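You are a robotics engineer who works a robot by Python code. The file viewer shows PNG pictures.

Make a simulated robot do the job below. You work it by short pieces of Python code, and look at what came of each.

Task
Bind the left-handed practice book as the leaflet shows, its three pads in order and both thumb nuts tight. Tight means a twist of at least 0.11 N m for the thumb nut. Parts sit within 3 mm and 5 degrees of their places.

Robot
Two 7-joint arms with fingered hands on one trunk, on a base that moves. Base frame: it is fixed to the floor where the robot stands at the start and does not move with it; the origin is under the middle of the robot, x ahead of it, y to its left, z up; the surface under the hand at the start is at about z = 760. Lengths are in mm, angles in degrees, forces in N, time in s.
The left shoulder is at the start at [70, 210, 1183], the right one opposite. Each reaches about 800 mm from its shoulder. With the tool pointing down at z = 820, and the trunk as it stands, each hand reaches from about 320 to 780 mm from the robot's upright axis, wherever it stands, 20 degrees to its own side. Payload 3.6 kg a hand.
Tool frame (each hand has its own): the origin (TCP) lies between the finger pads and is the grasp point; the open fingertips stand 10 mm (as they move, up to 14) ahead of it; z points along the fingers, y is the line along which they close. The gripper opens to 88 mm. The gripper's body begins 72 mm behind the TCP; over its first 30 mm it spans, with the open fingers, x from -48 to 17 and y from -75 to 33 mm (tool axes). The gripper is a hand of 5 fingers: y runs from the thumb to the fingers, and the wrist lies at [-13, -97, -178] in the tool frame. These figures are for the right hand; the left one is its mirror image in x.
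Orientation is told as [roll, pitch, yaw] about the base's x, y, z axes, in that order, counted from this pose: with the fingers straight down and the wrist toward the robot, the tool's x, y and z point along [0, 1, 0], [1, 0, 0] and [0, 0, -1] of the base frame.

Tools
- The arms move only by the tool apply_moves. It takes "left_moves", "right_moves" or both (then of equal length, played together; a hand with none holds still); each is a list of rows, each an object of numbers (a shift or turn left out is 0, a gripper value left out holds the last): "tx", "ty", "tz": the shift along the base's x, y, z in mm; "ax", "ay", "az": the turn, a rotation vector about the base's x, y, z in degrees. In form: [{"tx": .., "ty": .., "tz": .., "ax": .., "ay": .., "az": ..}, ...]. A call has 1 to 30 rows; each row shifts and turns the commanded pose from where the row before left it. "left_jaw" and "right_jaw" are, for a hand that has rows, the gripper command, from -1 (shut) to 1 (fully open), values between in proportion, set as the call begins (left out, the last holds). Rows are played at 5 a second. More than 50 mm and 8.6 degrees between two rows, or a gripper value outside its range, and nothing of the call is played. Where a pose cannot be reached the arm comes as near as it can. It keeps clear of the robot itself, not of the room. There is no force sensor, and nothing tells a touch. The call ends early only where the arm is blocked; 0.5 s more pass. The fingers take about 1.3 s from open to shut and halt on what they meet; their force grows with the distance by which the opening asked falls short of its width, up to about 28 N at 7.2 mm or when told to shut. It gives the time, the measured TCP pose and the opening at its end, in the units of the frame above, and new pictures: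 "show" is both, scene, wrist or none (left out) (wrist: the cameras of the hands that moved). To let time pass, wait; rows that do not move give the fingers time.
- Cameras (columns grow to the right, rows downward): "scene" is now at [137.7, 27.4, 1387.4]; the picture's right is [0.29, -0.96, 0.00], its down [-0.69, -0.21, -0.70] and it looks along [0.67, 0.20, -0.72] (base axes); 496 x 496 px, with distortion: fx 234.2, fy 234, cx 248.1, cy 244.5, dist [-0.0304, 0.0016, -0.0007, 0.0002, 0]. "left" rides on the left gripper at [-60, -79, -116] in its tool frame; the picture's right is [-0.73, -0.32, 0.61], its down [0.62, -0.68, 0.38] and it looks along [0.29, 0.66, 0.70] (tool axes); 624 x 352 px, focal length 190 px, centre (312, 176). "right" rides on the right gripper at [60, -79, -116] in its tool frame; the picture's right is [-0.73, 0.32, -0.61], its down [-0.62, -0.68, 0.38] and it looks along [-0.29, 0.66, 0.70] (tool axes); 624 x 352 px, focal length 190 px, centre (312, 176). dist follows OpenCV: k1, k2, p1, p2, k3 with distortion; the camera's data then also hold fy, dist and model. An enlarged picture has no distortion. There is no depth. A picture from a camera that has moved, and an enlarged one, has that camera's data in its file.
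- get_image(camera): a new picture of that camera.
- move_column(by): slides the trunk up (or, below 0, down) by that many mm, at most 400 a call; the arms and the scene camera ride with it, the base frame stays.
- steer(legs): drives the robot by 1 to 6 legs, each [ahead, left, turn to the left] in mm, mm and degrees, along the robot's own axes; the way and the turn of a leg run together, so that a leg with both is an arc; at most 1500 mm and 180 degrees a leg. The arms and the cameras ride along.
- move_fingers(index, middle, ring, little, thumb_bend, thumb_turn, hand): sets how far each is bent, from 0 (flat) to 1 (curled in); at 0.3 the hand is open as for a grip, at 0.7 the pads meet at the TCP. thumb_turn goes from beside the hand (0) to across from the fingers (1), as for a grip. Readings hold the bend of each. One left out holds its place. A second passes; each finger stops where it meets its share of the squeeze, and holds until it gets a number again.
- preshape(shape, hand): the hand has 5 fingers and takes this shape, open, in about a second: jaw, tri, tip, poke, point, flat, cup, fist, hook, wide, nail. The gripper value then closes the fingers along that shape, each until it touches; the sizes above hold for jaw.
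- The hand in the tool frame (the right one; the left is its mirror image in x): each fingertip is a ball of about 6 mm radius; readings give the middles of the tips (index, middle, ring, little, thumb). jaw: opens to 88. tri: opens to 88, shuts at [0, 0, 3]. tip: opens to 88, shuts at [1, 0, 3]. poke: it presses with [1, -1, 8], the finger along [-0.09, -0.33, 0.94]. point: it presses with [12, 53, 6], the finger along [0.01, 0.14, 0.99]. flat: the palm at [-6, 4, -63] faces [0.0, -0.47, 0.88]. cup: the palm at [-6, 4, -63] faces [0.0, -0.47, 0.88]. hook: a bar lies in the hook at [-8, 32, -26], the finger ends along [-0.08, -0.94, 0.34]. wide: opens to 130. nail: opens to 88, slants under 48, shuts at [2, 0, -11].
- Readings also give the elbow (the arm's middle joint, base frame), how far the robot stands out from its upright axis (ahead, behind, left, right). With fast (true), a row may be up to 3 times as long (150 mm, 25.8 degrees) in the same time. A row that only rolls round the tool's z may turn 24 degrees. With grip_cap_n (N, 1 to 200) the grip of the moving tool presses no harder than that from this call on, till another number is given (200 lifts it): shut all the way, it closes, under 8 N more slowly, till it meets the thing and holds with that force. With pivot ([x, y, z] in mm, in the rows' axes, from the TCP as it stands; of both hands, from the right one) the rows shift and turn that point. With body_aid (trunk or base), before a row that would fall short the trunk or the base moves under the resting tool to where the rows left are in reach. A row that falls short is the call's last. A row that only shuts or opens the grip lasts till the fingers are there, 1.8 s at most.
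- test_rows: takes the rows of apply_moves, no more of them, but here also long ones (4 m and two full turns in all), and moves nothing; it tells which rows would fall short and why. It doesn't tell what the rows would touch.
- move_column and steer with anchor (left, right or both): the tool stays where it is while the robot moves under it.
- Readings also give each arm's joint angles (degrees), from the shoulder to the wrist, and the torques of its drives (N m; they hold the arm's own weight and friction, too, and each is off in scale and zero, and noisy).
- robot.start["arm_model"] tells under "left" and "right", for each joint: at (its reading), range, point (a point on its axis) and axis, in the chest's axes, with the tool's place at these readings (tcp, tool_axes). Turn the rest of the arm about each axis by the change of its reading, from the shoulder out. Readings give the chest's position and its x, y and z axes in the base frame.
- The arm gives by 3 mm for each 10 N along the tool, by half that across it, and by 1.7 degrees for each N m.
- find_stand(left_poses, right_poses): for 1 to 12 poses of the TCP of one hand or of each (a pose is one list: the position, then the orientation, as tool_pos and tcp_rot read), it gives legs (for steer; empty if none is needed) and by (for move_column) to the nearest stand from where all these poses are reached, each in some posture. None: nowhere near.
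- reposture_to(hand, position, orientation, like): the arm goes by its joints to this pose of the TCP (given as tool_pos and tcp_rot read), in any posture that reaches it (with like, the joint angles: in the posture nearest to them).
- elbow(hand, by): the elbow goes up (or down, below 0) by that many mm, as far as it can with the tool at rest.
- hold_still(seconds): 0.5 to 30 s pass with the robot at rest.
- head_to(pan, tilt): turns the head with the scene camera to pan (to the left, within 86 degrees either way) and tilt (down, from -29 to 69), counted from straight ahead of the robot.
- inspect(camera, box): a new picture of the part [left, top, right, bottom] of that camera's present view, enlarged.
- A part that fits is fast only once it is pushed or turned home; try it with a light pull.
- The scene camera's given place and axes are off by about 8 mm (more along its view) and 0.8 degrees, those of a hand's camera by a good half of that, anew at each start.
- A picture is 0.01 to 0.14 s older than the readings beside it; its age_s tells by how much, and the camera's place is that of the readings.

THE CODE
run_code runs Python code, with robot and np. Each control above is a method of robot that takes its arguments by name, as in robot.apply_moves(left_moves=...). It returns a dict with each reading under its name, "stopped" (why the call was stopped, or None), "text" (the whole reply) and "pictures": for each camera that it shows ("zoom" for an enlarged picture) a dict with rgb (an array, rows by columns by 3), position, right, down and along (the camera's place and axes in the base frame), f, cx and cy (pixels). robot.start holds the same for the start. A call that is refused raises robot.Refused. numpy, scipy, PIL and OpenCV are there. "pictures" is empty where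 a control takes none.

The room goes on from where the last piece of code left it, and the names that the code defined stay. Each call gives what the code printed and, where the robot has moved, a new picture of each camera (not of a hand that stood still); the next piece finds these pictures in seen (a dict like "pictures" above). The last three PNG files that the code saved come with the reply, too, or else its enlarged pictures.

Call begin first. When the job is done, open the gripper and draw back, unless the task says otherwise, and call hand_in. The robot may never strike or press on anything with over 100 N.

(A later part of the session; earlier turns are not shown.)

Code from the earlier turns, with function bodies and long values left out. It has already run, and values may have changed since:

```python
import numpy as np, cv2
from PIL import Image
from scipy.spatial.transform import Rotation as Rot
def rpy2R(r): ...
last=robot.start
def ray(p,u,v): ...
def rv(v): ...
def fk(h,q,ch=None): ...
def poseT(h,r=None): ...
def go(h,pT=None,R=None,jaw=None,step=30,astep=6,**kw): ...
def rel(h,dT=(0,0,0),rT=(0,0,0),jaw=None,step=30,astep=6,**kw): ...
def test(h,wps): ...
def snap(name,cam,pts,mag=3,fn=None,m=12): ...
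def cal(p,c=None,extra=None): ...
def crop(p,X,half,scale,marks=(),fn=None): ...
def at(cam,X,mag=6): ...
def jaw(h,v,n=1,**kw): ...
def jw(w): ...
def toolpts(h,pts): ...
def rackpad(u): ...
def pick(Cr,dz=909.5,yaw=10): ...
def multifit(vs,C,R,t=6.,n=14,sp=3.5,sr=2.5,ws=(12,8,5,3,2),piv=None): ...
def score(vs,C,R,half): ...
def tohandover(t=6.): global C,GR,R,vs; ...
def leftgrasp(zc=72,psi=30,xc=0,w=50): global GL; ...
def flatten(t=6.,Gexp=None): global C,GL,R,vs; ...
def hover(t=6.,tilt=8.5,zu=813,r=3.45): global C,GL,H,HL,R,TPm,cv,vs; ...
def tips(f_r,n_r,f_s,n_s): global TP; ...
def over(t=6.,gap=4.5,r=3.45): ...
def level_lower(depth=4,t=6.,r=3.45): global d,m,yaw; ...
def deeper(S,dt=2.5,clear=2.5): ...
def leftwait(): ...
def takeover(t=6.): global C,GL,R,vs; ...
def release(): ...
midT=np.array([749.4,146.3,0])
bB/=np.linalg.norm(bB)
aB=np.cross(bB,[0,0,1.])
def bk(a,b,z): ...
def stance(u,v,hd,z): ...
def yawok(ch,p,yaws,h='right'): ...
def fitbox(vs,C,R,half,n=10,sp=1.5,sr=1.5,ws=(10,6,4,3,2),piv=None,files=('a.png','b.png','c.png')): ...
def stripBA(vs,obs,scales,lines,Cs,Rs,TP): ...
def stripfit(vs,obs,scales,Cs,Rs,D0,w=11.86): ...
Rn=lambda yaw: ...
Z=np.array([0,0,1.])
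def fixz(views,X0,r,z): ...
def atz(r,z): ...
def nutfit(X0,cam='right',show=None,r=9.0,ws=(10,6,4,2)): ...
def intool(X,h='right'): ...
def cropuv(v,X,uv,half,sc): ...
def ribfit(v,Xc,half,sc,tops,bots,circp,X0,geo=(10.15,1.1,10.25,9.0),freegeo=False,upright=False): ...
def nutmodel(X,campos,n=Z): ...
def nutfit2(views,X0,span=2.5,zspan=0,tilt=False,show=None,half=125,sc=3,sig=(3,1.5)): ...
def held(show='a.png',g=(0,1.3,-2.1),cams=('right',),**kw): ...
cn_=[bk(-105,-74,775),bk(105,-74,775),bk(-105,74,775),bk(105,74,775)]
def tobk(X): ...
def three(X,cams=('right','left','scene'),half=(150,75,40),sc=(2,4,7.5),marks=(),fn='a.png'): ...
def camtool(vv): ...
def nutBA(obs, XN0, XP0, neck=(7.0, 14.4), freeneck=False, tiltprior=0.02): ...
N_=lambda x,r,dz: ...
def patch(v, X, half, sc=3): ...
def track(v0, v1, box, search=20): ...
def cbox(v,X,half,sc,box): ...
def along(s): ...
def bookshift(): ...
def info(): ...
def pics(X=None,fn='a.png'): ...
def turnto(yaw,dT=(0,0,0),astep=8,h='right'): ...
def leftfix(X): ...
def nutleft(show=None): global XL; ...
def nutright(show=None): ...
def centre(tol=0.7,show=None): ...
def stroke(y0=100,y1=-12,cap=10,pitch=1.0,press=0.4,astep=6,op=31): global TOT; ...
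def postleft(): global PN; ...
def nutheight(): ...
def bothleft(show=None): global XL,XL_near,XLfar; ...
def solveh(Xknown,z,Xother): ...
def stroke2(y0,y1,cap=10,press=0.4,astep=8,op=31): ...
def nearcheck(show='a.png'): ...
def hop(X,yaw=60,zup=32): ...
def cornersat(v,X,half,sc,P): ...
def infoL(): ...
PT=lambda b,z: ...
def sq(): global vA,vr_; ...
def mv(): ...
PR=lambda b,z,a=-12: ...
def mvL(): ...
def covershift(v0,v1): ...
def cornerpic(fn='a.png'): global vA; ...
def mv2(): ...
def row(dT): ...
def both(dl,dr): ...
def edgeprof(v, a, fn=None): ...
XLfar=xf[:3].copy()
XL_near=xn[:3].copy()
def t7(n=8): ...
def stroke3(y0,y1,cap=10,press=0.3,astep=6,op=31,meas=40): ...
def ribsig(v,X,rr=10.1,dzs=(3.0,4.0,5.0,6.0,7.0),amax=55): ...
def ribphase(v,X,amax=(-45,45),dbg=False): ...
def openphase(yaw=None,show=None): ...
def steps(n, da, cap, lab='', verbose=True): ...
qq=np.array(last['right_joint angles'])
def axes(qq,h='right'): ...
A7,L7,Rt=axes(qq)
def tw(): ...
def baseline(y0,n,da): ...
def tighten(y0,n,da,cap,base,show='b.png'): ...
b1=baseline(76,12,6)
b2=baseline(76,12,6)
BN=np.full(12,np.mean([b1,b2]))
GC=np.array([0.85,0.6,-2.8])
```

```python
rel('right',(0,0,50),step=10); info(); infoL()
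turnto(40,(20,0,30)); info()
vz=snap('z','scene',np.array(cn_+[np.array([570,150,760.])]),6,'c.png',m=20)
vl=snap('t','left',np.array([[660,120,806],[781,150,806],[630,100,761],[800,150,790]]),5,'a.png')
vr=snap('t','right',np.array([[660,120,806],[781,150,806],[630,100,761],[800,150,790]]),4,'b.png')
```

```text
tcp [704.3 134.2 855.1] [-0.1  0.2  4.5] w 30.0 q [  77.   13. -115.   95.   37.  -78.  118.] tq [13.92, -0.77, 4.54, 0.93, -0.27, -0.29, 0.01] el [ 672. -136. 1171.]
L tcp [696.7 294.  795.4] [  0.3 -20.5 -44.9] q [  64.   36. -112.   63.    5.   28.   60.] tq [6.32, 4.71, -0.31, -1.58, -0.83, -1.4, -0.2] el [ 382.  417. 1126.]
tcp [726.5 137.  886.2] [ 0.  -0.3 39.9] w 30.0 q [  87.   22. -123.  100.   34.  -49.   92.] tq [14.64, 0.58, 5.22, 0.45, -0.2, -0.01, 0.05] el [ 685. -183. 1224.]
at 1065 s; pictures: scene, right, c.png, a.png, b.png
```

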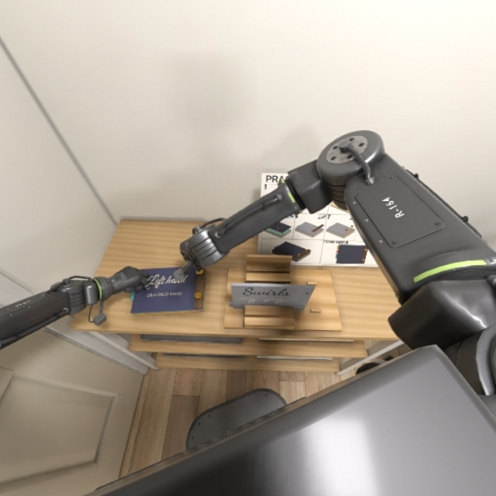

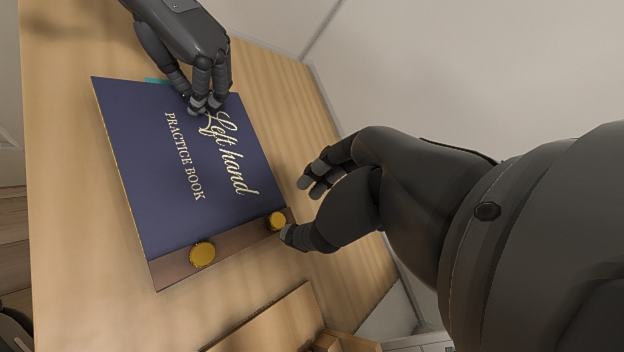

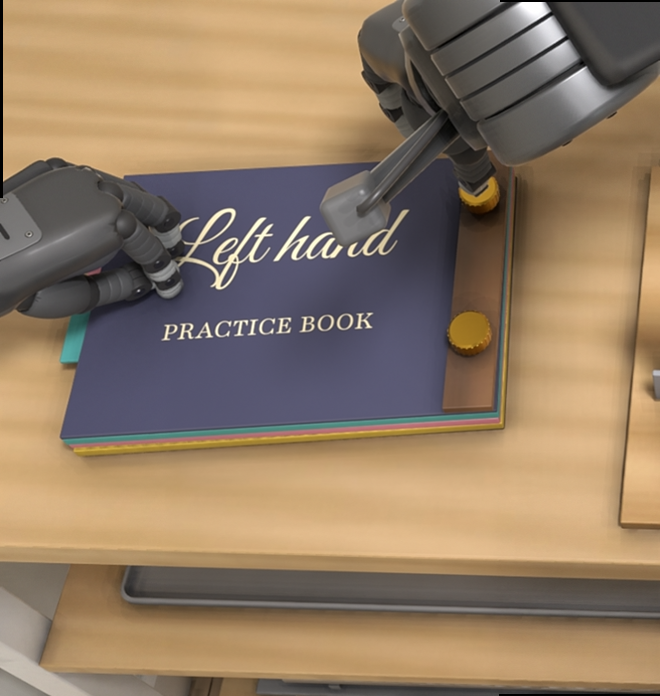

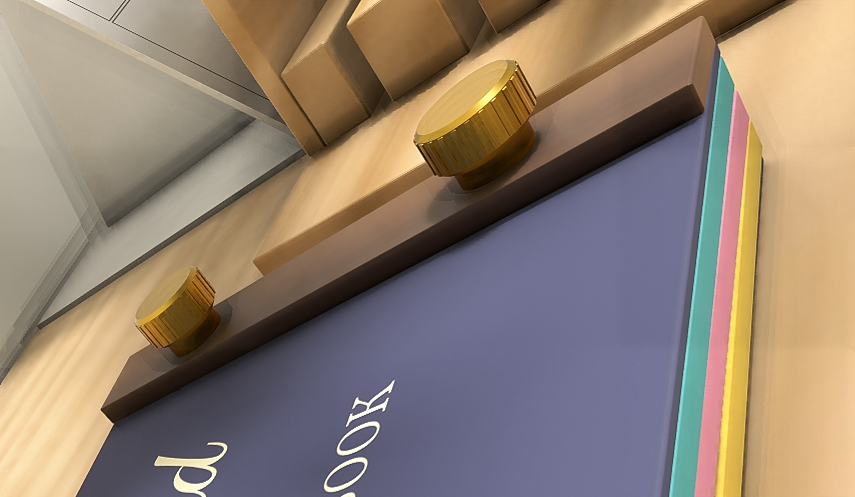

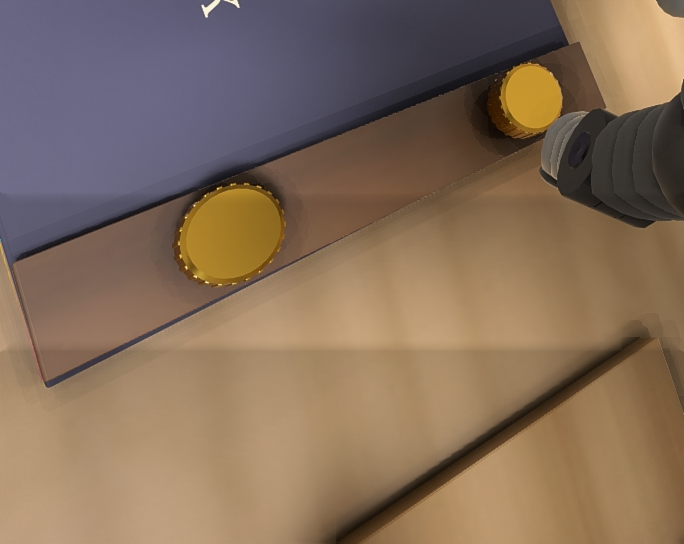

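```python
pa=atz(ray(cal(vr),231,234),807); pb=atz(ray(cal(vr),531,96),807); print(pa,pb)
def nutsR(Xn,Xf,span=3):
    out=[]
    for X in (Xn,Xf):
        v=at('right',X); x,s=nutfit2(v,X,span=span); ph=ribphase(v,x[:3]); out.append((x[:3],s,ph)); print(np.round(x[:3],1),round(s,2),np.round(ph,2))
    d=out[1][0]-out[0][0]; beta=np.degrees(np.arctan2(d[1],d[0])); print('beta %.2f len %.1f'%(beta,np.linalg.norm(d)),'rel phases',[(round((o[2][0]-beta)%15,1)) for o in out]); return out[0][0],out[1][0],beta
go('right',np.array([715,128,860.]),Rn(62),step=15)
NN,NF,beta=nutsR(pa,pb,4)
def setbook(NN,NF):
    global aB,bB,midT
    d=NF-NN; d[2]=0; bB=d/np.linalg.norm(d); aB=np.cross(bB,Z); midT=(NN+NF)/2*[1,1,0]
old=(aB.copy(),bB.copy(),midT.copy()); print(old); setbook(NN,NF); print(aB,bB,midT,bk(0,0,0))
rel('left',(0,0,12),step=3); rel('left',(0,0,45),step=15); infoL()
cA=bk(-105,-74,773); cB=bk(105,-74,773); print(cA,cB)
vA=at('left',cA,4); vB=at('right',cB,5)
crop(vA,cA,100,5,[],'a.png'); crop(vB,cB,100,5,[],'b.png');
```

```text
[668.981 131.833 807.   ] [748.528 139.535 807.   ]
[670.3 132.2 807. ] 0.58 [3.78 0.09]
[750.6 139.6 807. ] 0.69 [13.9  0.1]
beta 5.27 len 80.6 rel phases [np.float64(13.5), np.float64(8.6)]
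(array([ 0.316, -0.949,  0.   ]), array([0.949, 0.316, 0.   ]), array([749.4, 146.3,   0. ]))
[ 0.092 -0.996  0.   ] [0.996 0.092 0.   ] [710.44  135.899   0.   ] [701.892 228.505   0.   ]
L tcp [697.1 294.1 846. ] [  0.2 -20.  -44.8] q [  72.   42. -115.   76.    0.   23.   68.] tq [13.22, 2.5, 5.24, 0.47, 0.23, 0.39, 0.04] el [ 372.  446. 1164.]
[618.555 326.26  773.   ] [637.856 117.148 773.   ]
at 1069 s; pictures: scene, right, left, a.png, b.png
```

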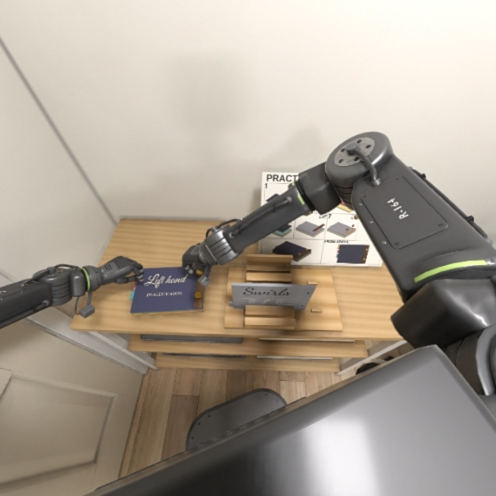

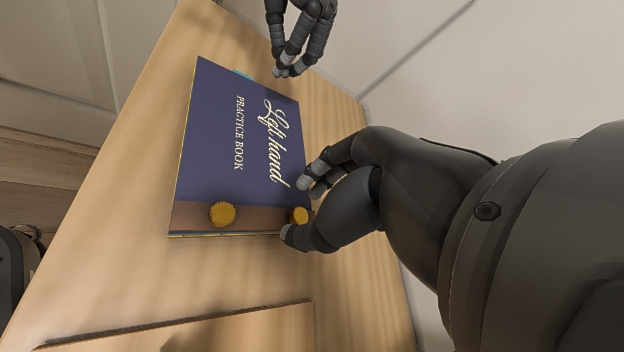

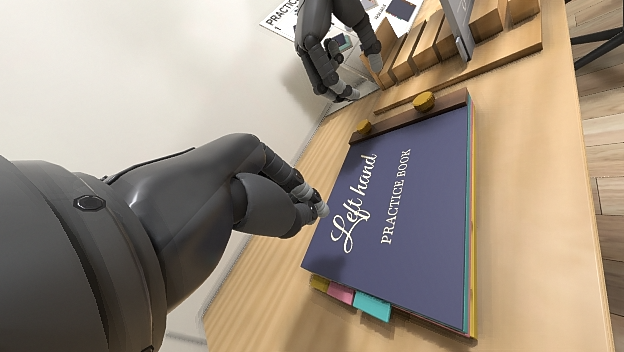

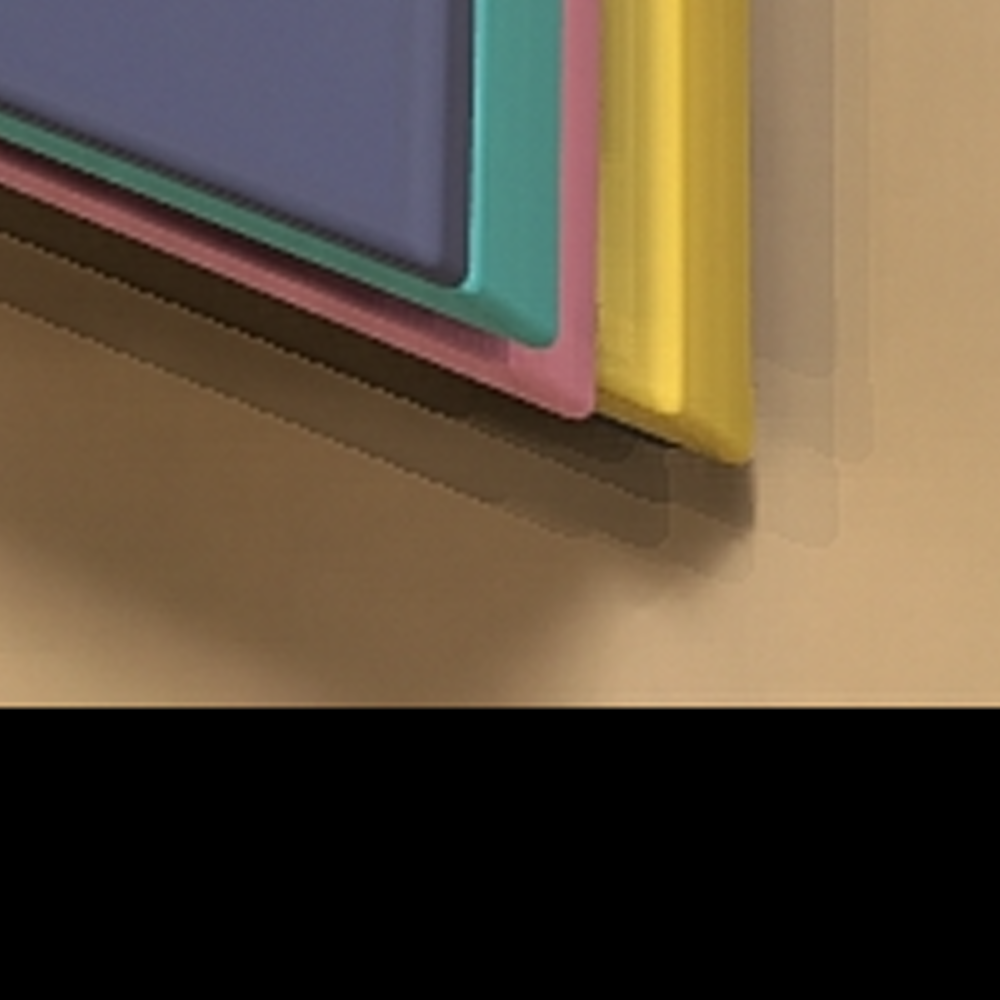

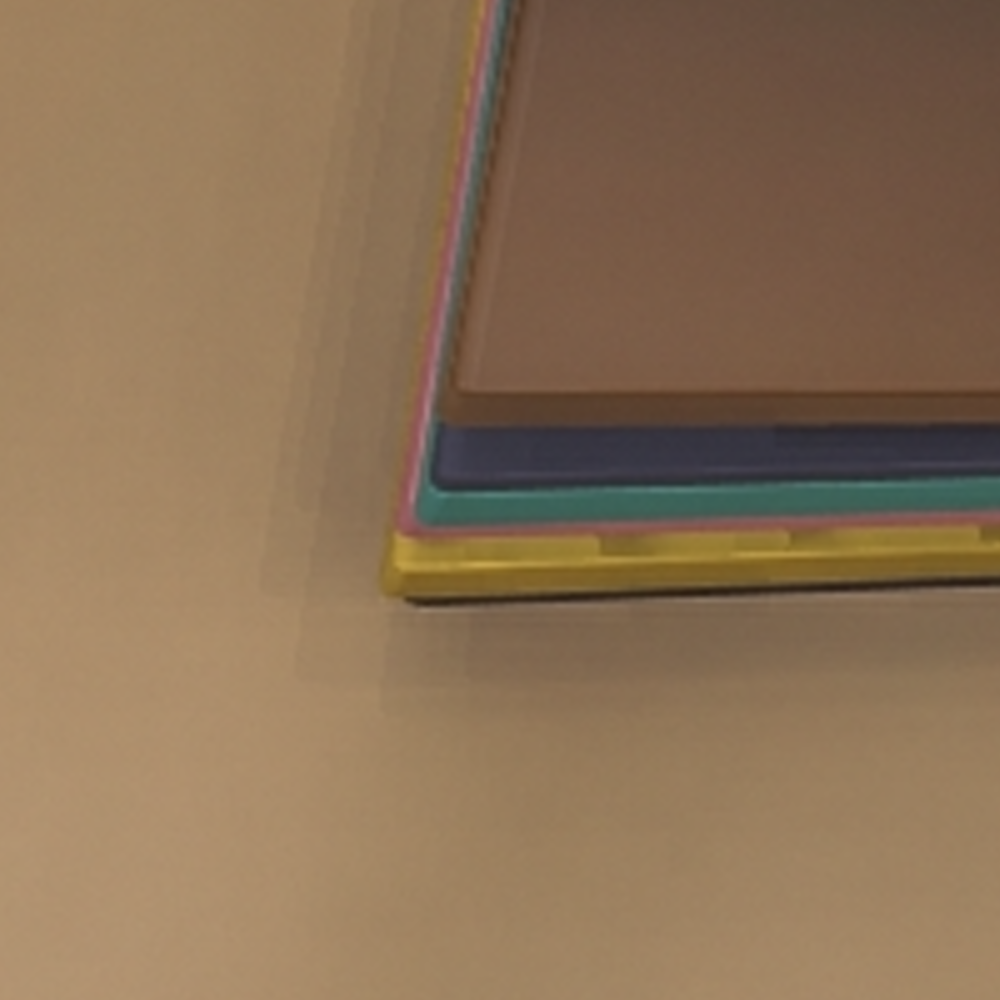

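```python
A_=cornersat(vA,cA,100,5,{'back':((684,452),761),'yel':((754,470),763.5),'pink':((598,426),769.5),'teal':((559,355),775.5),'cover':((469,294),781.5)})
B_=cornersat(vB,cB,100,5,{'back':((403,607),761),'yel':((378,598),763.5),'pink':((394,536),769.5),'teal':((412,527),775.5),'cover':((428,490),781.5),'strip':((439,424),784)})
for k in B_:
    s_=B_[k]-B_['back']
    if k in A_:
        f_=A_[k]-A_['back']; t_=(s_[1]-f_[1])/210
        print(k,'free',np.round(f_,1),'spine',np.round(s_,1),'centre',np.round([(f_[0]+s_[0])/2-74*t_,(f_[1]+s_[1])/2],1),'rot %.2f'%np.degrees(t_),np.round(B_[k],1))
    else: print(k,np.round(s_,1))
jaw('left',1,n=4); print(last['left_fingertips'])
RH2=rpy2R([0,-1,-62]); PH2=bk(-45,-12,0); print(PH2)
test('left',[(PH2+[0,0,840],RH2),(PH2+[0,0,790],RH2)])
go('left',PH2+[0,0,840],RH2,step=15,astep=4); go('left',PH2+[0,0,803],RH2,step=8); infoL(); print(np.round([tobk(p) for p in toolpts('left',last['left_fingertips'])],1))
```

```text
back free [0. 0.] spine [0. 0.] centre [0. 0.] rot 0.00 [106.7 -75.6]
yel free [ 0.1 -2.2] spine [ 0.  -0.9] centre [-0.4 -1.5] rot 0.36 [106.8 -76.5]
pink free [-0.8 -0.2] spine [-1.2 -1. ] centre [-0.8 -0.6] rot -0.19 [105.6 -76.6]
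teal free [-0. -1.] spine [-0.6 -0.8] centre [-0.4 -0.9] rot 0.05 [106.2 -76.4]
cover free [ 0.1 -0.7] spine [-0.8 -0.8] centre [-0.3 -0.7] rot -0.03 [105.9 -76.4]
strip [-2.5 -0.9]
[[-4.8, 48.1, 3.3], [9.1, 50.0, 4.3], [22.4, 49.8, 0.9], [36.1, 48.0, -15.8], [0.5, -49.9, 0.6]]
[685.807 272.212   0.   ]
every row is in reach
left fingertips at the last pose, as now bent (base frame): [[628.0, 391.0, 787.0], [640.0, 399.0, 786.0], [650.0, 408.0, 789.0], [659.0, 418.0, 806.0], [567.0, 467.0, 787.0]]
L tcp [687.2 272.1 803.3] [  0.1  -1.1 -62.3] q [  80.   27. -130.   66.  -19.   30.   85.] tq [14.62, 1.55, 4.7, -0.91, 0.31, 0.18, -0.05] el [ 439.  400. 1181.]
[[  1.6   3.3 800.9]
 [ -1.9  16.9 800. ]
 [ -7.3  29.1 803.4]
 [-14.4  40.9 820.1]
 [-91.  -29.2 801.7]]
at 1079 s; pictures: scene, left
```

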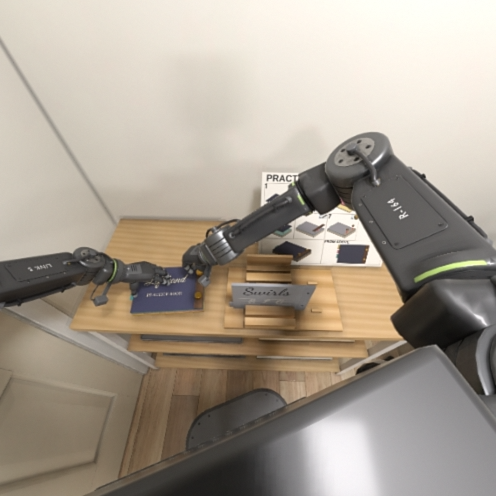

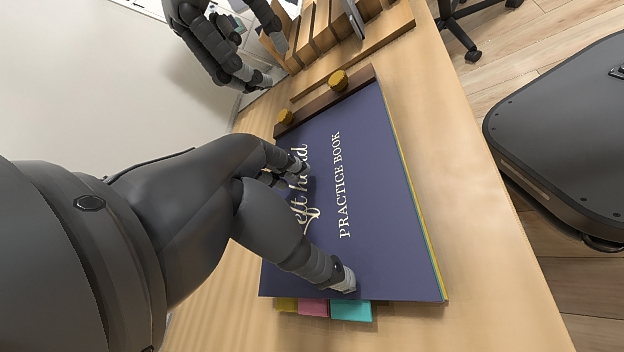

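```python
rel('left',(0,0,-6),step=3); t0_=np.array(last['left_joint torques'])
for i in range(6):
    rel('left',(0,0,-1.6)); o,R=poseT('left'); print(np.round(o,1),np.round(np.array(last['left_joint torques'])-t0_,1),np.round(toolpts('left',last['left_fingertips'])[:,2],1))
vz=snap('z','scene',np.array([bk(a,b,775) for a in(-105,105) for b in (-74,74)]),6,'c.png',m=15)
```

```text
[686.4 273.3 796.7] [ 0.2  0.1  0.1 -0.1  0.   0.2 -0. ] [794.3 793.4 796.8 813.5 795.1]
[686.4 272.2 796.2] [-0.8  0.8 -0.4  0.6 -0.1  0.1  0. ] [793.8 792.9 796.3 813.  794.6]
[687.  272.9 794.8] [-2.4  0.1 -1.3  0.5 -0.2  0.2  0. ] [792.6 792.3 795.1 811.8 793.1]
[687.2 273.2 794.4] [-3.6  0.3 -1.9  0.4 -0.4  0.  -0. ] [792.3 792.1 794.9 811.6 792.5]
[687.4 272.9 794.2] [-3.9  0.1 -3.3  0.3 -0.7 -0.2  0. ] [792.  793.7 794.5 811.1 792.5]
[687.  273.1 794.7] [-5.9 -0.6 -3.1  0.4 -0.7 -0.4 -0.1] [792.7 793.2 795.1 811.8 792.8]
at 1084 s; pictures: scene, left, c.png
```

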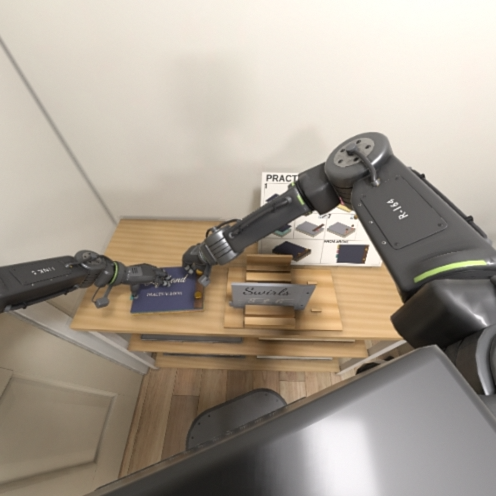

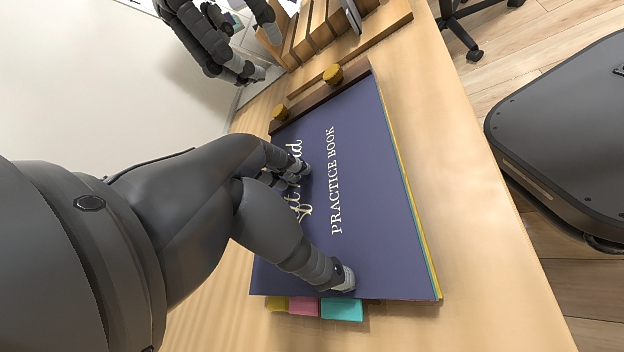

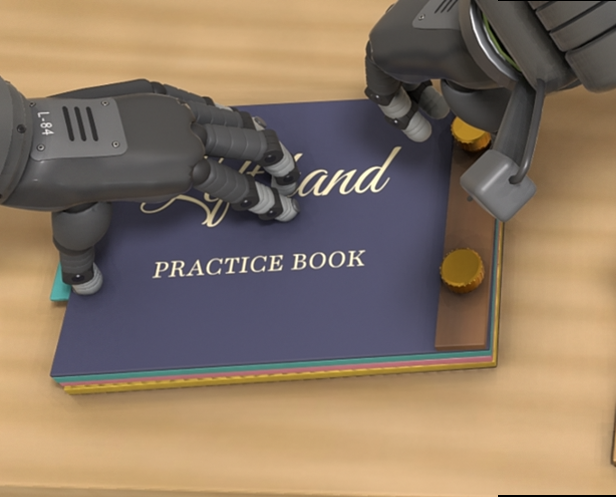

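```python
rel('left',(0,0,-2.5)); print(np.round(np.array(last['left_joint torques'])-t0_,1))
GC=np.array([0.85,0.6,-2.0])
def twn(n=4):
    a=[tw()]
    for i in range(n-1): rel('right',(0,0,0)); a.append(tw())
    return float(np.mean(a))
def base2(y0,n,da,k=3):
    turnto(y0); out=[]
    for i in range(n): rel('right',(0,0,0),(0,0,-da),astep=4); out.append(twn(k))
    return np.array(out)
def tighten2(y0,n,da,cap,base,wcmd=4,k=4,show='a.png',stopT=None):
    turnto(y0); c=centre(0.5); c2=centre(0.7)
    if c2[1]<0.55 or np.linalg.norm(c2[0])>2.5: print('not centred',c,c2); return None
    p0=openphase(); jaw('right',jw(wcmd),n=5,grip_cap_n=cap); prev=p0[0]; tot=0; ims=[]; L=[]
    print('cap',cap,'wcmd',wcmd,'cent',c,c2,'phase',p0)
    for i in range(n+1):
        if i: rel('right',(0,0,0),(0,0,-da),astep=4)
        T=twn(k)-base
        v=at('right',poseT('right')[0]); o,R=camtool(v); x,s=nutfit2(v,o+R@GC,span=2.5,zspan=0); ph=ribphase(v,x[:3],amax=(-45,10))[0]
        d=(ph-prev+11)%15-11; tot-=d; prev=ph; tp=np.array(last['right_fingertips']); g=(x[:3]-o)@R
        print('  %2d deg twist %.3f nut %.1f w %.1f'%(i*da,T,tot,last['right_grip_width']),'idx',tp[0],'mid',tp[1],'th',tp[4],'g',np.round(g[:2],1),'%.2f'%s); L.append((i*da,T,tot))
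        ims.append(crop(v,o,150,1.3))
        if tp[4][0]>3.0 or tp[4][0]<-7 or last['right_grip_width']<6 or s<0.4 or (stopT and T>stopT): print('  guard stop'); break
    jaw('right',jw(31),n=2); p1=openphase(); d=(p1[0]-prev+11)%15-11; print('end phase',p1,'turned %.1f'%(tot-d))
    while len(ims)%4: ims.append(np.zeros_like(ims[0]))
    Image.fromarray(np.vstack([np.hstack(ims[j:j+4]) for j in range(0,len(ims),4)])).save(show); return np.array(L)
hop(NF,yaw=62,zup=0); info()
bF_=base2(66,10,4); print(np.round(bF_,2),bF_.mean())
L=tighten2(66,11,4,16,bF_.mean())
```

```text
[-8.8 -0.1 -5.2  0.1 -1.1 -0.5 -0.1]
hop [ 1.  -3.1  9.9] 0.6
tcp [747.8 136.8 807.1] [ 0.1 -0.3 62.2] w 30.0 q [  79.   20. -126.   82.   37.  -22.   66.] tq [15.13, 0.78, 4.46, 0.71, -0.03, 0.26, 0.02] el [ 679. -177. 1172.]
[0.02 0.04 0.06 0.04 0.04 0.03 0.01 0.03 0.04 0.  ] 0.030407095566632476
cap 16 wcmd 4 cent (array([ 0.2, -0.7, -0.6]), np.float64(0.72)) (array([-0.2,  0.8, -0.6]), np.float64(0.73)) phase (np.float64(14.3), np.float64(0.071), np.float64(0.71))
   0 deg twist 0.042 nut 1.0 w 11.3 idx [ 6.9 10.5  2.8] mid [-6.6 12.6  3.1] th [ -0.1 -12.6   1.9] g [0.5 0.4] 0.50
   4 deg twist 0.087 nut 1.3 w 11.4 idx [7.1 9.6 3.1] mid [-6.6 12.6  3.1] th [ -1.  -12.5   1.9] g [0.3 0.1] 0.50
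   8 deg twist 0.036 nut 8.7 w 10.6 idx [7.1 9.6 3.1] mid [-6.6 12.6  3.1] th [  1.4 -12.9   1.7] g [-0.5  0.1] 0.43
  12 deg twist -0.009 nut 7.6 w 10.9 idx [7.1 9.6 3.1] mid [-7.2 13.   3.6] th [ -0.4 -12.4   1.9] g [-1.   0.3] 0.45
  16 deg twist 0.025 nut 6.7 w 11.2 idx [8.  9.2 2.2] mid [-7.2 13.   3.6] th [ -1.6 -13.2   2.2] g [-1.   0.4] 0.47
  20 deg twist 0.019 nut 5.2 w 11.7 idx [7.1 9.4 2.9] mid [-8.  12.   3.1] th [ -0.7 -12.2   1.7] g [-0.9  0.9] 0.45
  24 deg twist 0.054 nut 7.6 w 12.1 idx [ 7.3 10.   3. ] mid [-8.9 12.2  3.2] th [ -0.1 -12.4   2.3] g [-1.   0.7] 0.44
  28 deg twist 0.098 nut 10.9 w 12.1 idx [ 7.3 10.   3. ] mid [-8.9 12.2  3.2] th [ -1.1 -12.2   1.9] g [-1.2  0.8] 0.46
  32 deg twist 0.072 nut 14.0 w 12.1 idx [ 7.3 10.   3. ] mid [-7.8 12.8  3.5] th [ -1.1 -12.2   1.9] g [-1.5  0.9] 0.45
  36 deg twist 0.084 nut 17.1 w 12.1 idx [ 7.3 10.   3. ] mid [-8.7 13.9  3.1] th [ -1.3 -12.2   1.6] g [-1.6  1.2] 0.44
  40 deg twist 0.098 nut 21.1 w 12.1 idx [ 7.3 10.   3. ] mid [-8.7 13.9  3.1] th [ -1.3 -12.2   1.6] g [-1.6  1.2] 0.45
  44 deg twist 0.081 nut 24.6 w 12.1 idx [ 7.3 10.   3. ] mid [-8.7 13.9  3.1] th [ -1.3 -12.2   1.6] g [-1.6  1.2] 0.44
end phase (np.float64(5.3), np.float64(0.079), np.float64(0.7)) turned 24.0
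at 1144 s; pictures: scene, right, a.png
```

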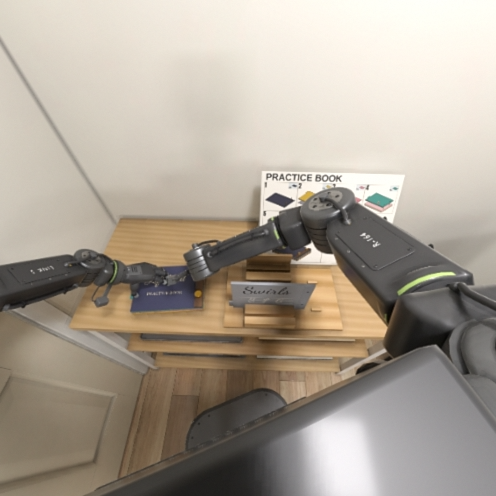

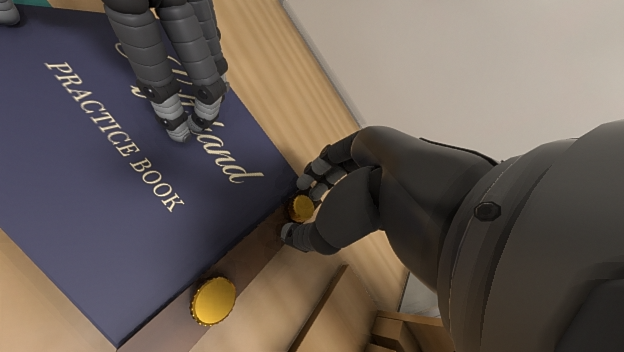

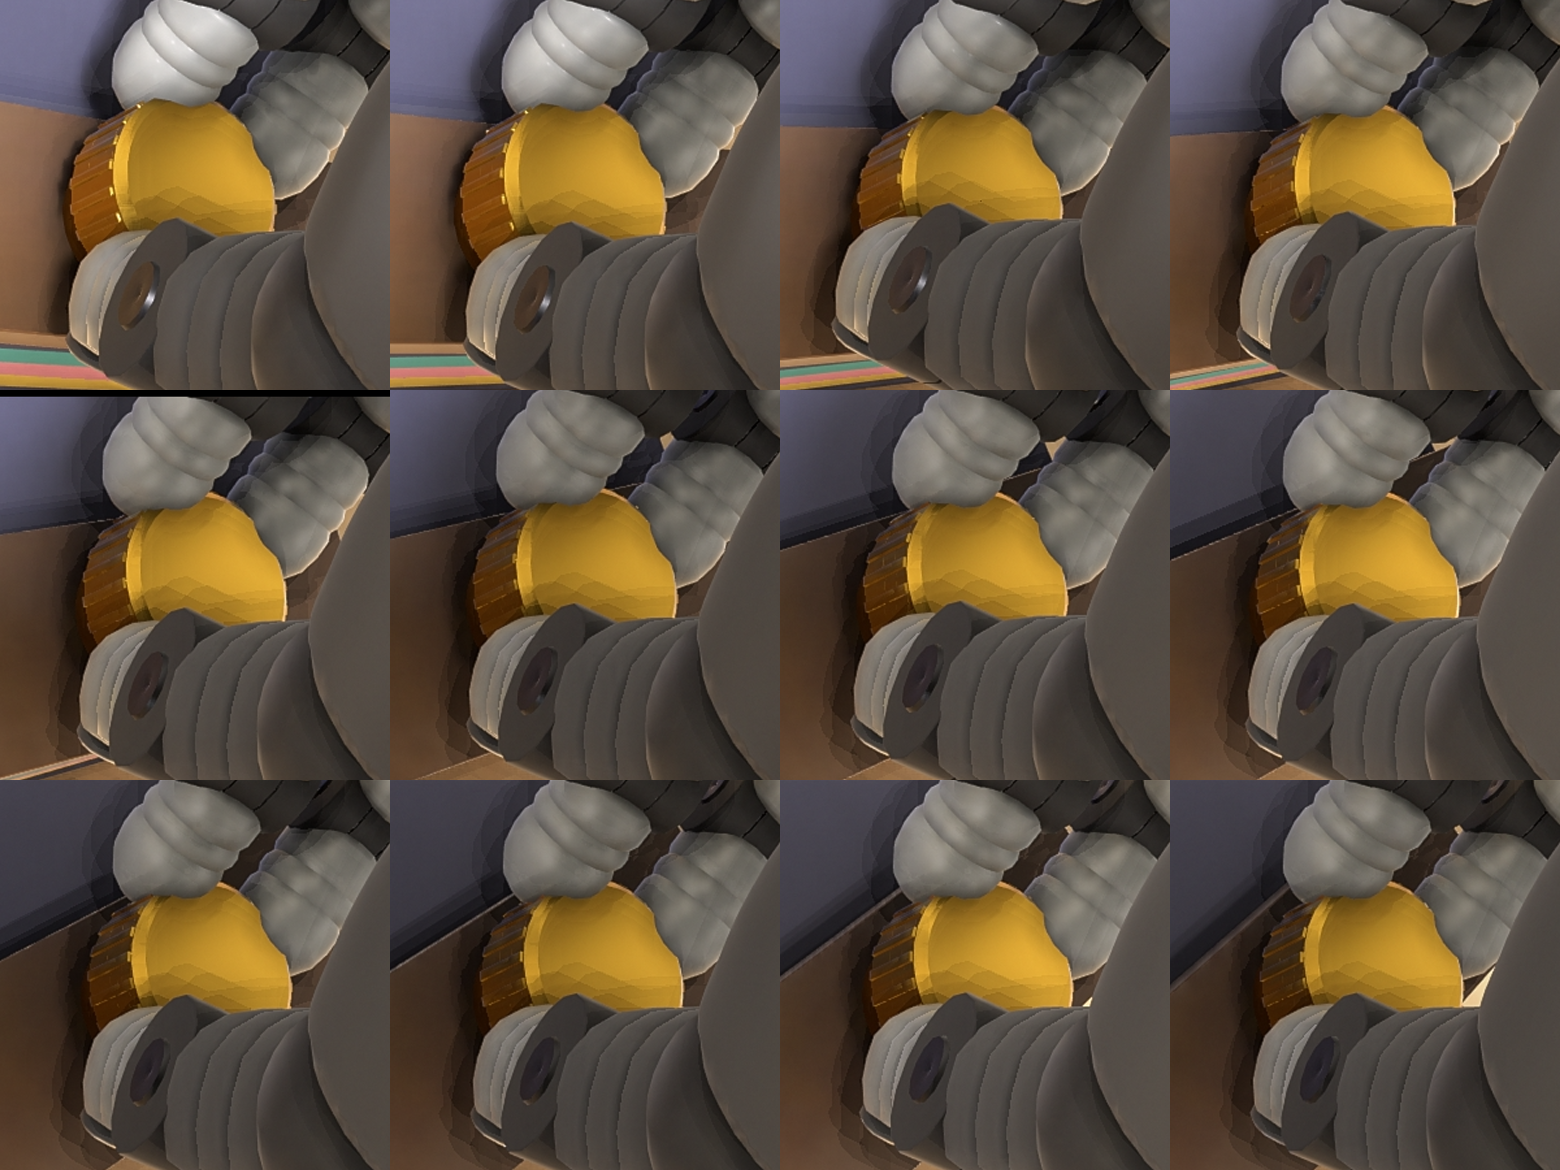

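```python
L=tighten2(72,14,4,18,bF_.mean())
```

```text
cap 18 wcmd 4 cent (array([-0.9, -0.5,  0.4]), np.float64(0.72)) (array([-0.2,  0.6, -0.4]), np.float64(0.73)) phase (np.float64(4.7), np.float64(0.078), np.float64(0.74))
   0 deg twist 0.009 nut 0.4 w 12.4 idx [ 8.2 10.5  3.2] mid [-7.4 11.3  2.6] th [ -0.6 -14.5   1.8] g [1.  0.5] 0.54
   4 deg twist 0.061 nut 1.8 w 10.4 idx [ 8.2 10.5  3.2] mid [-8.4 10.7  3.9] th [ -0.6 -13.5   2.3] g [1.3 0.4] 0.52
   8 deg twist 0.047 nut 2.8 w 10.6 idx [7.7 9.6 2.9] mid [-8.4 10.7  3.9] th [  1.6 -12.3   2. ] g [ 0.7 -0.1] 0.44
  12 deg twist 0.027 nut 1.9 w 11.3 idx [ 7.  10.2  3.1] mid [-9.  11.   2.4] th [  0.  -13.    1.8] g [-0.2  0.1] 0.43
  16 deg twist -0.002 nut 4.7 w 11.2 idx [ 7.  10.2  3.1] mid [-9.  11.   2.4] th [ -0.8 -12.4   2.1] g [-0.8 -0. ] 0.46
  20 deg twist 0.048 nut 2.4 w 11.1 idx [ 7.  10.2  3.1] mid [-7.  12.7  4.1] th [ -1.5 -13.4   2.7] g [-0.2  0.1] 0.46
  24 deg twist 0.038 nut 3.0 w 10.9 idx [8.1 9.6 3.3] mid [-7.  12.7  4.1] th [ -1.5 -13.4   2.7] g [0.1 0.1] 0.47
  28 deg twist 0.115 nut 4.9 w 10.2 idx [8.  9.4 2.5] mid [-8.  10.9  3.4] th [  1.7 -12.9   2.1] g [1.2 0.2] 0.50
  32 deg twist 0.080 nut 6.6 w 10.4 idx [ 9.  10.5  3.2] mid [-9.8  9.5  2.5] th [  0.7 -13.8   2.7] g [1.9 0.3] 0.50
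  36 deg twist 0.071 nut 8.4 w 10.6 idx [ 7.9 10.9  3.1] mid [-9.1 11.   3.3] th [ -0.8 -12.3   1.5] g [1.2 0.5] 0.48
  40 deg twist 0.067 nut 10.0 w 10.6 idx [8.8 9.8 3.8] mid [-8.3 10.3  3.4] th [ -0.8 -12.3   1.5] g [1.1 0.4] 0.50
  44 deg twist 0.138 nut 12.8 w 11.0 idx [8.8 9.8 3.8] mid [-8.3 10.3  3.4] th [ -0.8 -12.3   1.5] g [1.2 0.4] 0.50
  48 deg twist 0.085 nut 16.6 w 11.0 idx [8.8 9.8 3.8] mid [-8.3 10.3  3.4] th [  0.8 -13.7   2.1] g [1.1 0.3] 0.49
  52 deg twist 0.107 nut 21.4 w 11.0 idx [8.8 9.8 3.8] mid [-8.3 10.3  3.4] th [  0.8 -13.7   2.1] g [1.1 0.2] 0.50
  56 deg twist 0.092 nut 25.8 w 11.0 idx [8.8 9.8 3.8] mid [-8.3 10.3  3.4] th [  0.8 -13.7   2.1] g [1.3 0. ] 0.49
end phase (np.float64(10.7), np.float64(0.109), np.float64(0.71)) turned 24.0
at 1190 s; pictures: scene, right, a.png
```

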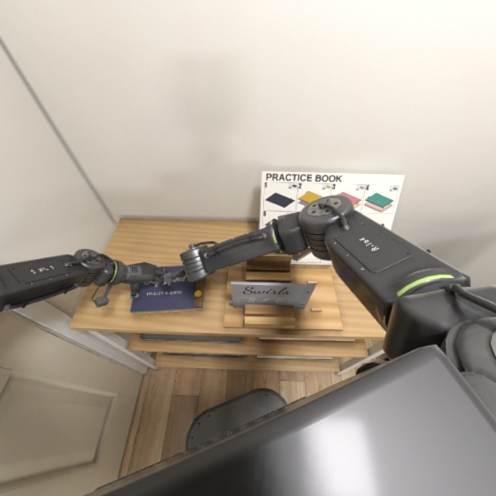

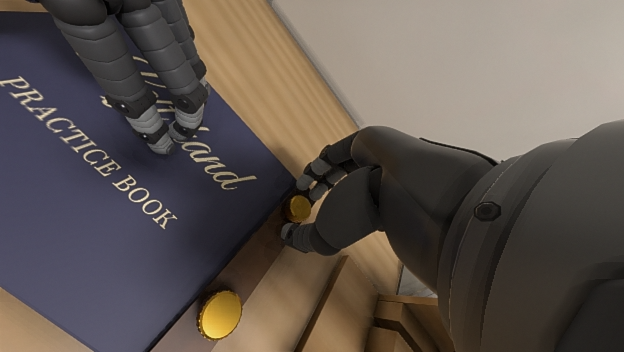

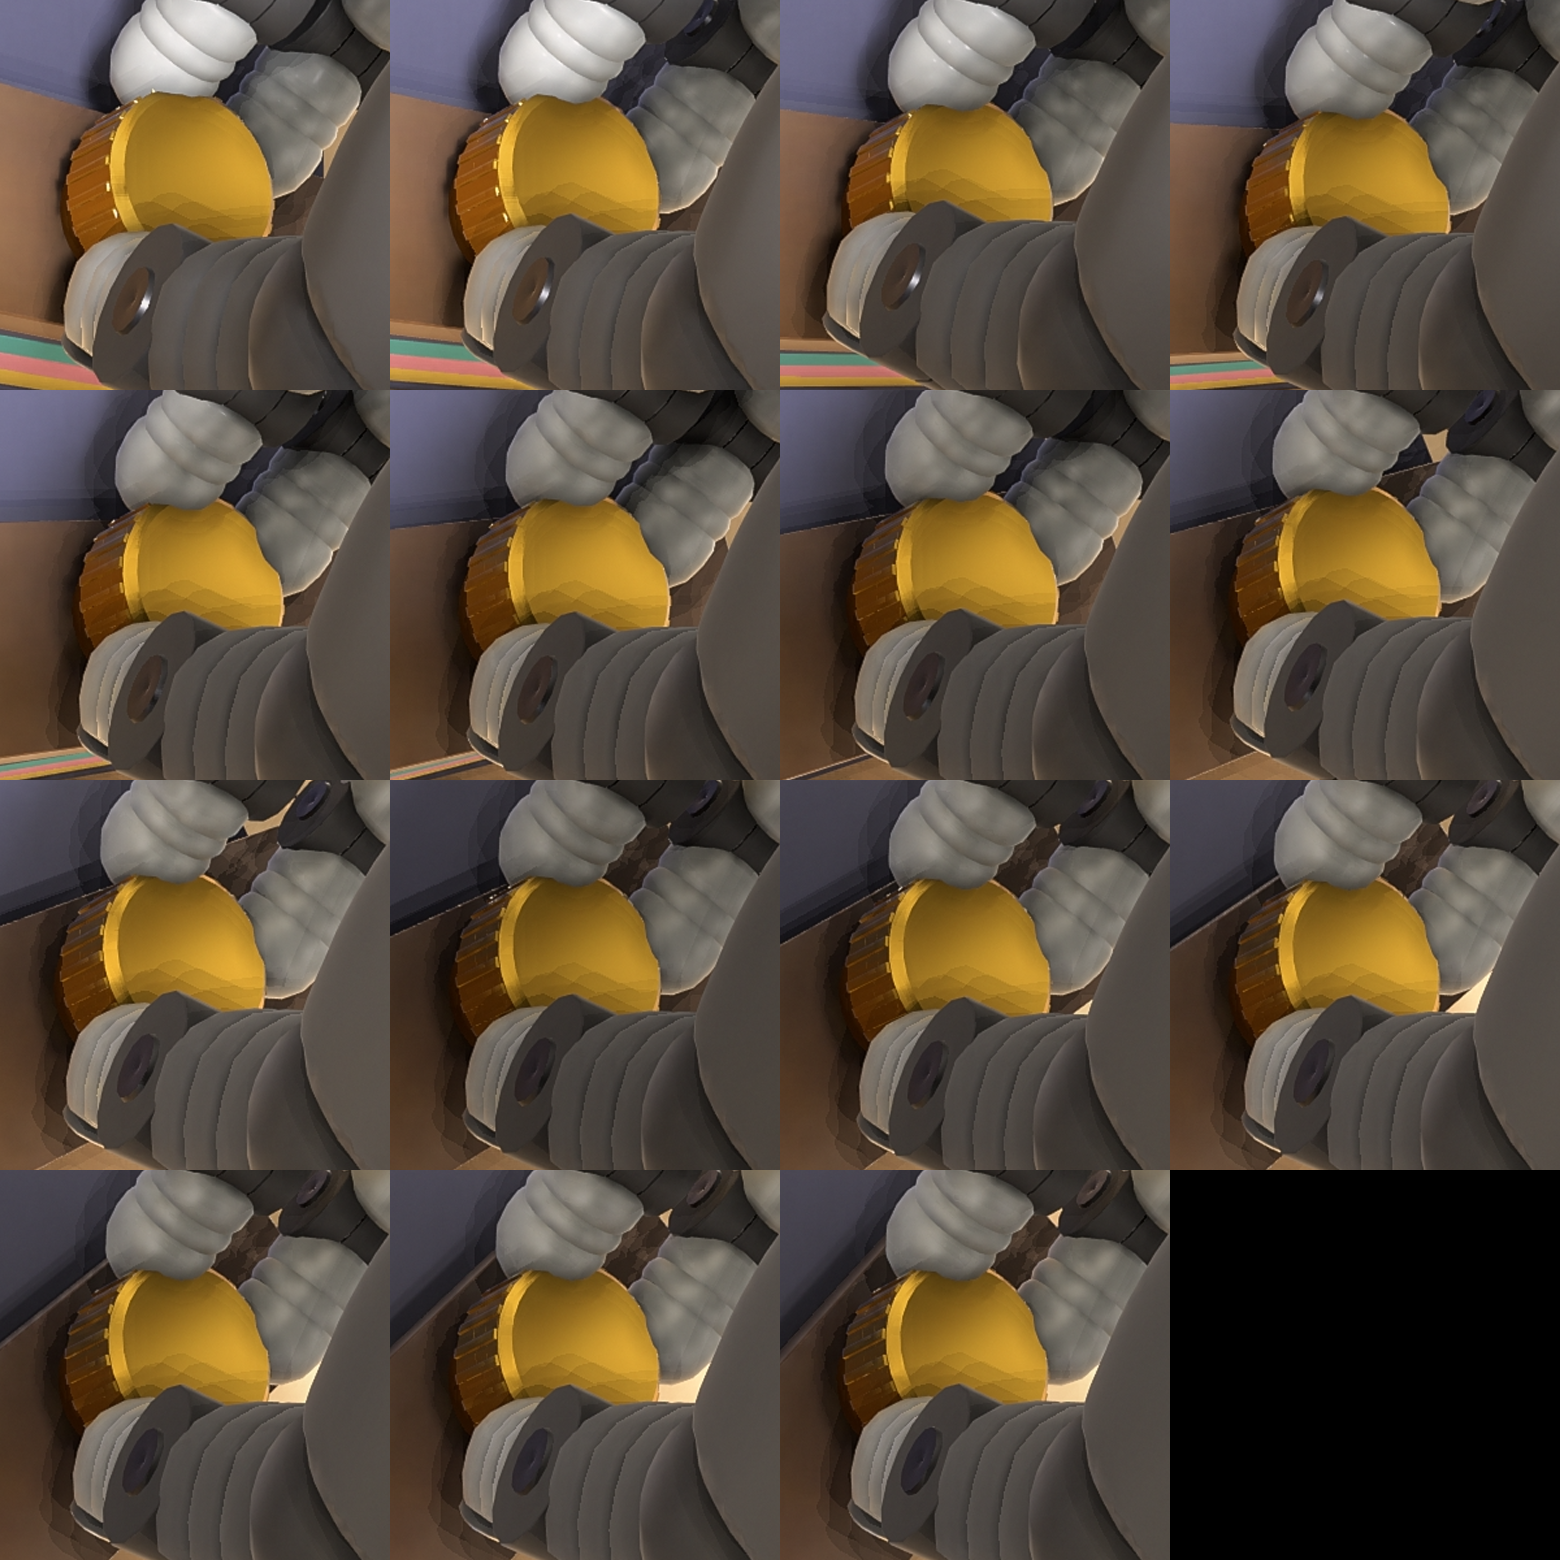

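```python
def tighten3(y0,n,da,cap,base,wcmd=4,k=2,show='a.png',pre=5,dz=0,verbose=True):
    turnto(y0); c=centre(0.5); c2=centre(0.9)
    if c2[1]<0.55 or np.linalg.norm(c2[0])>2.5: print('not centred',c,c2); return None
    p0=openphase(); jaw('right',jw(wcmd),n=pre,grip_cap_n=cap); prev=p0[0]; tot=0; ims=[]; L=[]; ok=True
    print('cap',cap,'wcmd',wcmd,'cent',c,c2,'phase',p0)
    for i in range(n+1):
        if i: rel('right',(0,0,dz),(0,0,-da),astep=4.6)
        T=twn(k if i else 1)-base
        v=at('right',poseT('right')[0]); o,R=camtool(v); x,s=nutfit2(v,o+R@GC,span=2.5,zspan=0); ph=ribphase(v,x[:3],amax=(-45,10))[0]
        d=(ph-prev+12)%15-12; tot-=d; prev=ph; tp=np.array(last['right_fingertips']); g=(x[:3]-o)@R
        if verbose: print('  %2d deg twist %.3f nut %.1f w %.1f'%(i*da,T,tot,last['right_grip_width']),'idx',tp[0],'mid',tp[1],'th',tp[4],'g',np.round(g[:2],1),'%.2f'%s)
        L.append((i*da,T,tot))
        ims.append(crop(v,o,150,1.3))
        if tp[4][0]>3.5 or tp[4][0]<-7 or last['right_grip_width']<6 or s<0.38: print('  guard stop'); ok=False; break
    jaw('right',jw(31),n=2); p1=openphase(); d=(p1[0]-prev+7.5)%15-7.5; L=np.array(L); print('end phase',p1,'turned %.1f'%(tot-d),'twists',np.round(L[1:,1],2),'nut',np.round(L[1:,2]))
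    while len(ims)%4: ims.append(np.zeros_like(ims[0]))
    Image.fromarray(np.vstack([np.hstack(ims[j:j+4]) for j in range(0,len(ims),4)])).save(show); return L if ok else None
L=tighten3(76,7,9,21,bF_.mean())
```

```text
cap 21 wcmd 4 cent (array([-0.1,  0.5,  2. ]), np.float64(0.72)) (array([ 0.2, -0.8, -0. ]), np.float64(0.72)) phase (np.float64(11.0), np.float64(0.07), np.float64(0.73))
   0 deg twist 0.006 nut 0.7 w 11.8 idx [7.8 9.6 3.5] mid [-8.5  9.4  3. ] th [  0.  -14.1   2.8] g [1.3 0.6] 0.58
   9 deg twist 0.021 nut 0.8 w 11.6 idx [7.8 9.6 3.5] mid [-8.5  9.4  3. ] th [ -2.6 -13.8   0.7] g [0.7 0.6] 0.56
  18 deg twist 0.056 nut 3.0 w 10.8 idx [ 8.4 10.3  3.5] mid [-8.5  9.4  3. ] th [ -1.7 -14.3   2.3] g [1.4 0.6] 0.59
  27 deg twist 0.105 nut 6.8 w 10.8 idx [ 8.4 10.3  3.5] mid [-8.1  9.6  3.3] th [  0.8 -12.5   1.6] g [0.3 0.7] 0.51
  36 deg twist 0.117 nut 9.1 w 10.8 idx [8.3 9.1 2. ] mid [-10.6   8.9   2.5] th [ -2.1 -12.6   1.8] g [-0.1  0.9] 0.54
  45 deg twist 0.103 nut 8.8 w 10.8 idx [8.3 9.1 2. ] mid [-10.6   8.9   2.5] th [ -3.5 -13.    0.3] g [-0.2  1.4] 0.53
  54 deg twist 0.122 nut 16.9 w 9.8 idx [ 9.2 13.2  5.1] mid [-8.6  4.6  1.1] th [ -1.  -11.    1.5] g [3.7 2.5] 0.56
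  63 deg twist 0.024 nut 16.4 w 9.0 idx [ 9.5 12.3  4.1] mid [-7.7  6.3  1.7] th [ -1.6 -11.    1.1] g [4.6 1.8] 0.60
end phase (np.float64(10.3), np.float64(0.091), np.float64(0.72)) turned 15.7 twists [0.02 0.06 0.11 0.12 0.1  0.12 0.02] nut [ 1.  3.  7.  9.  9. 17. 16.]
at 1214 s; pictures: scene, a.png
```

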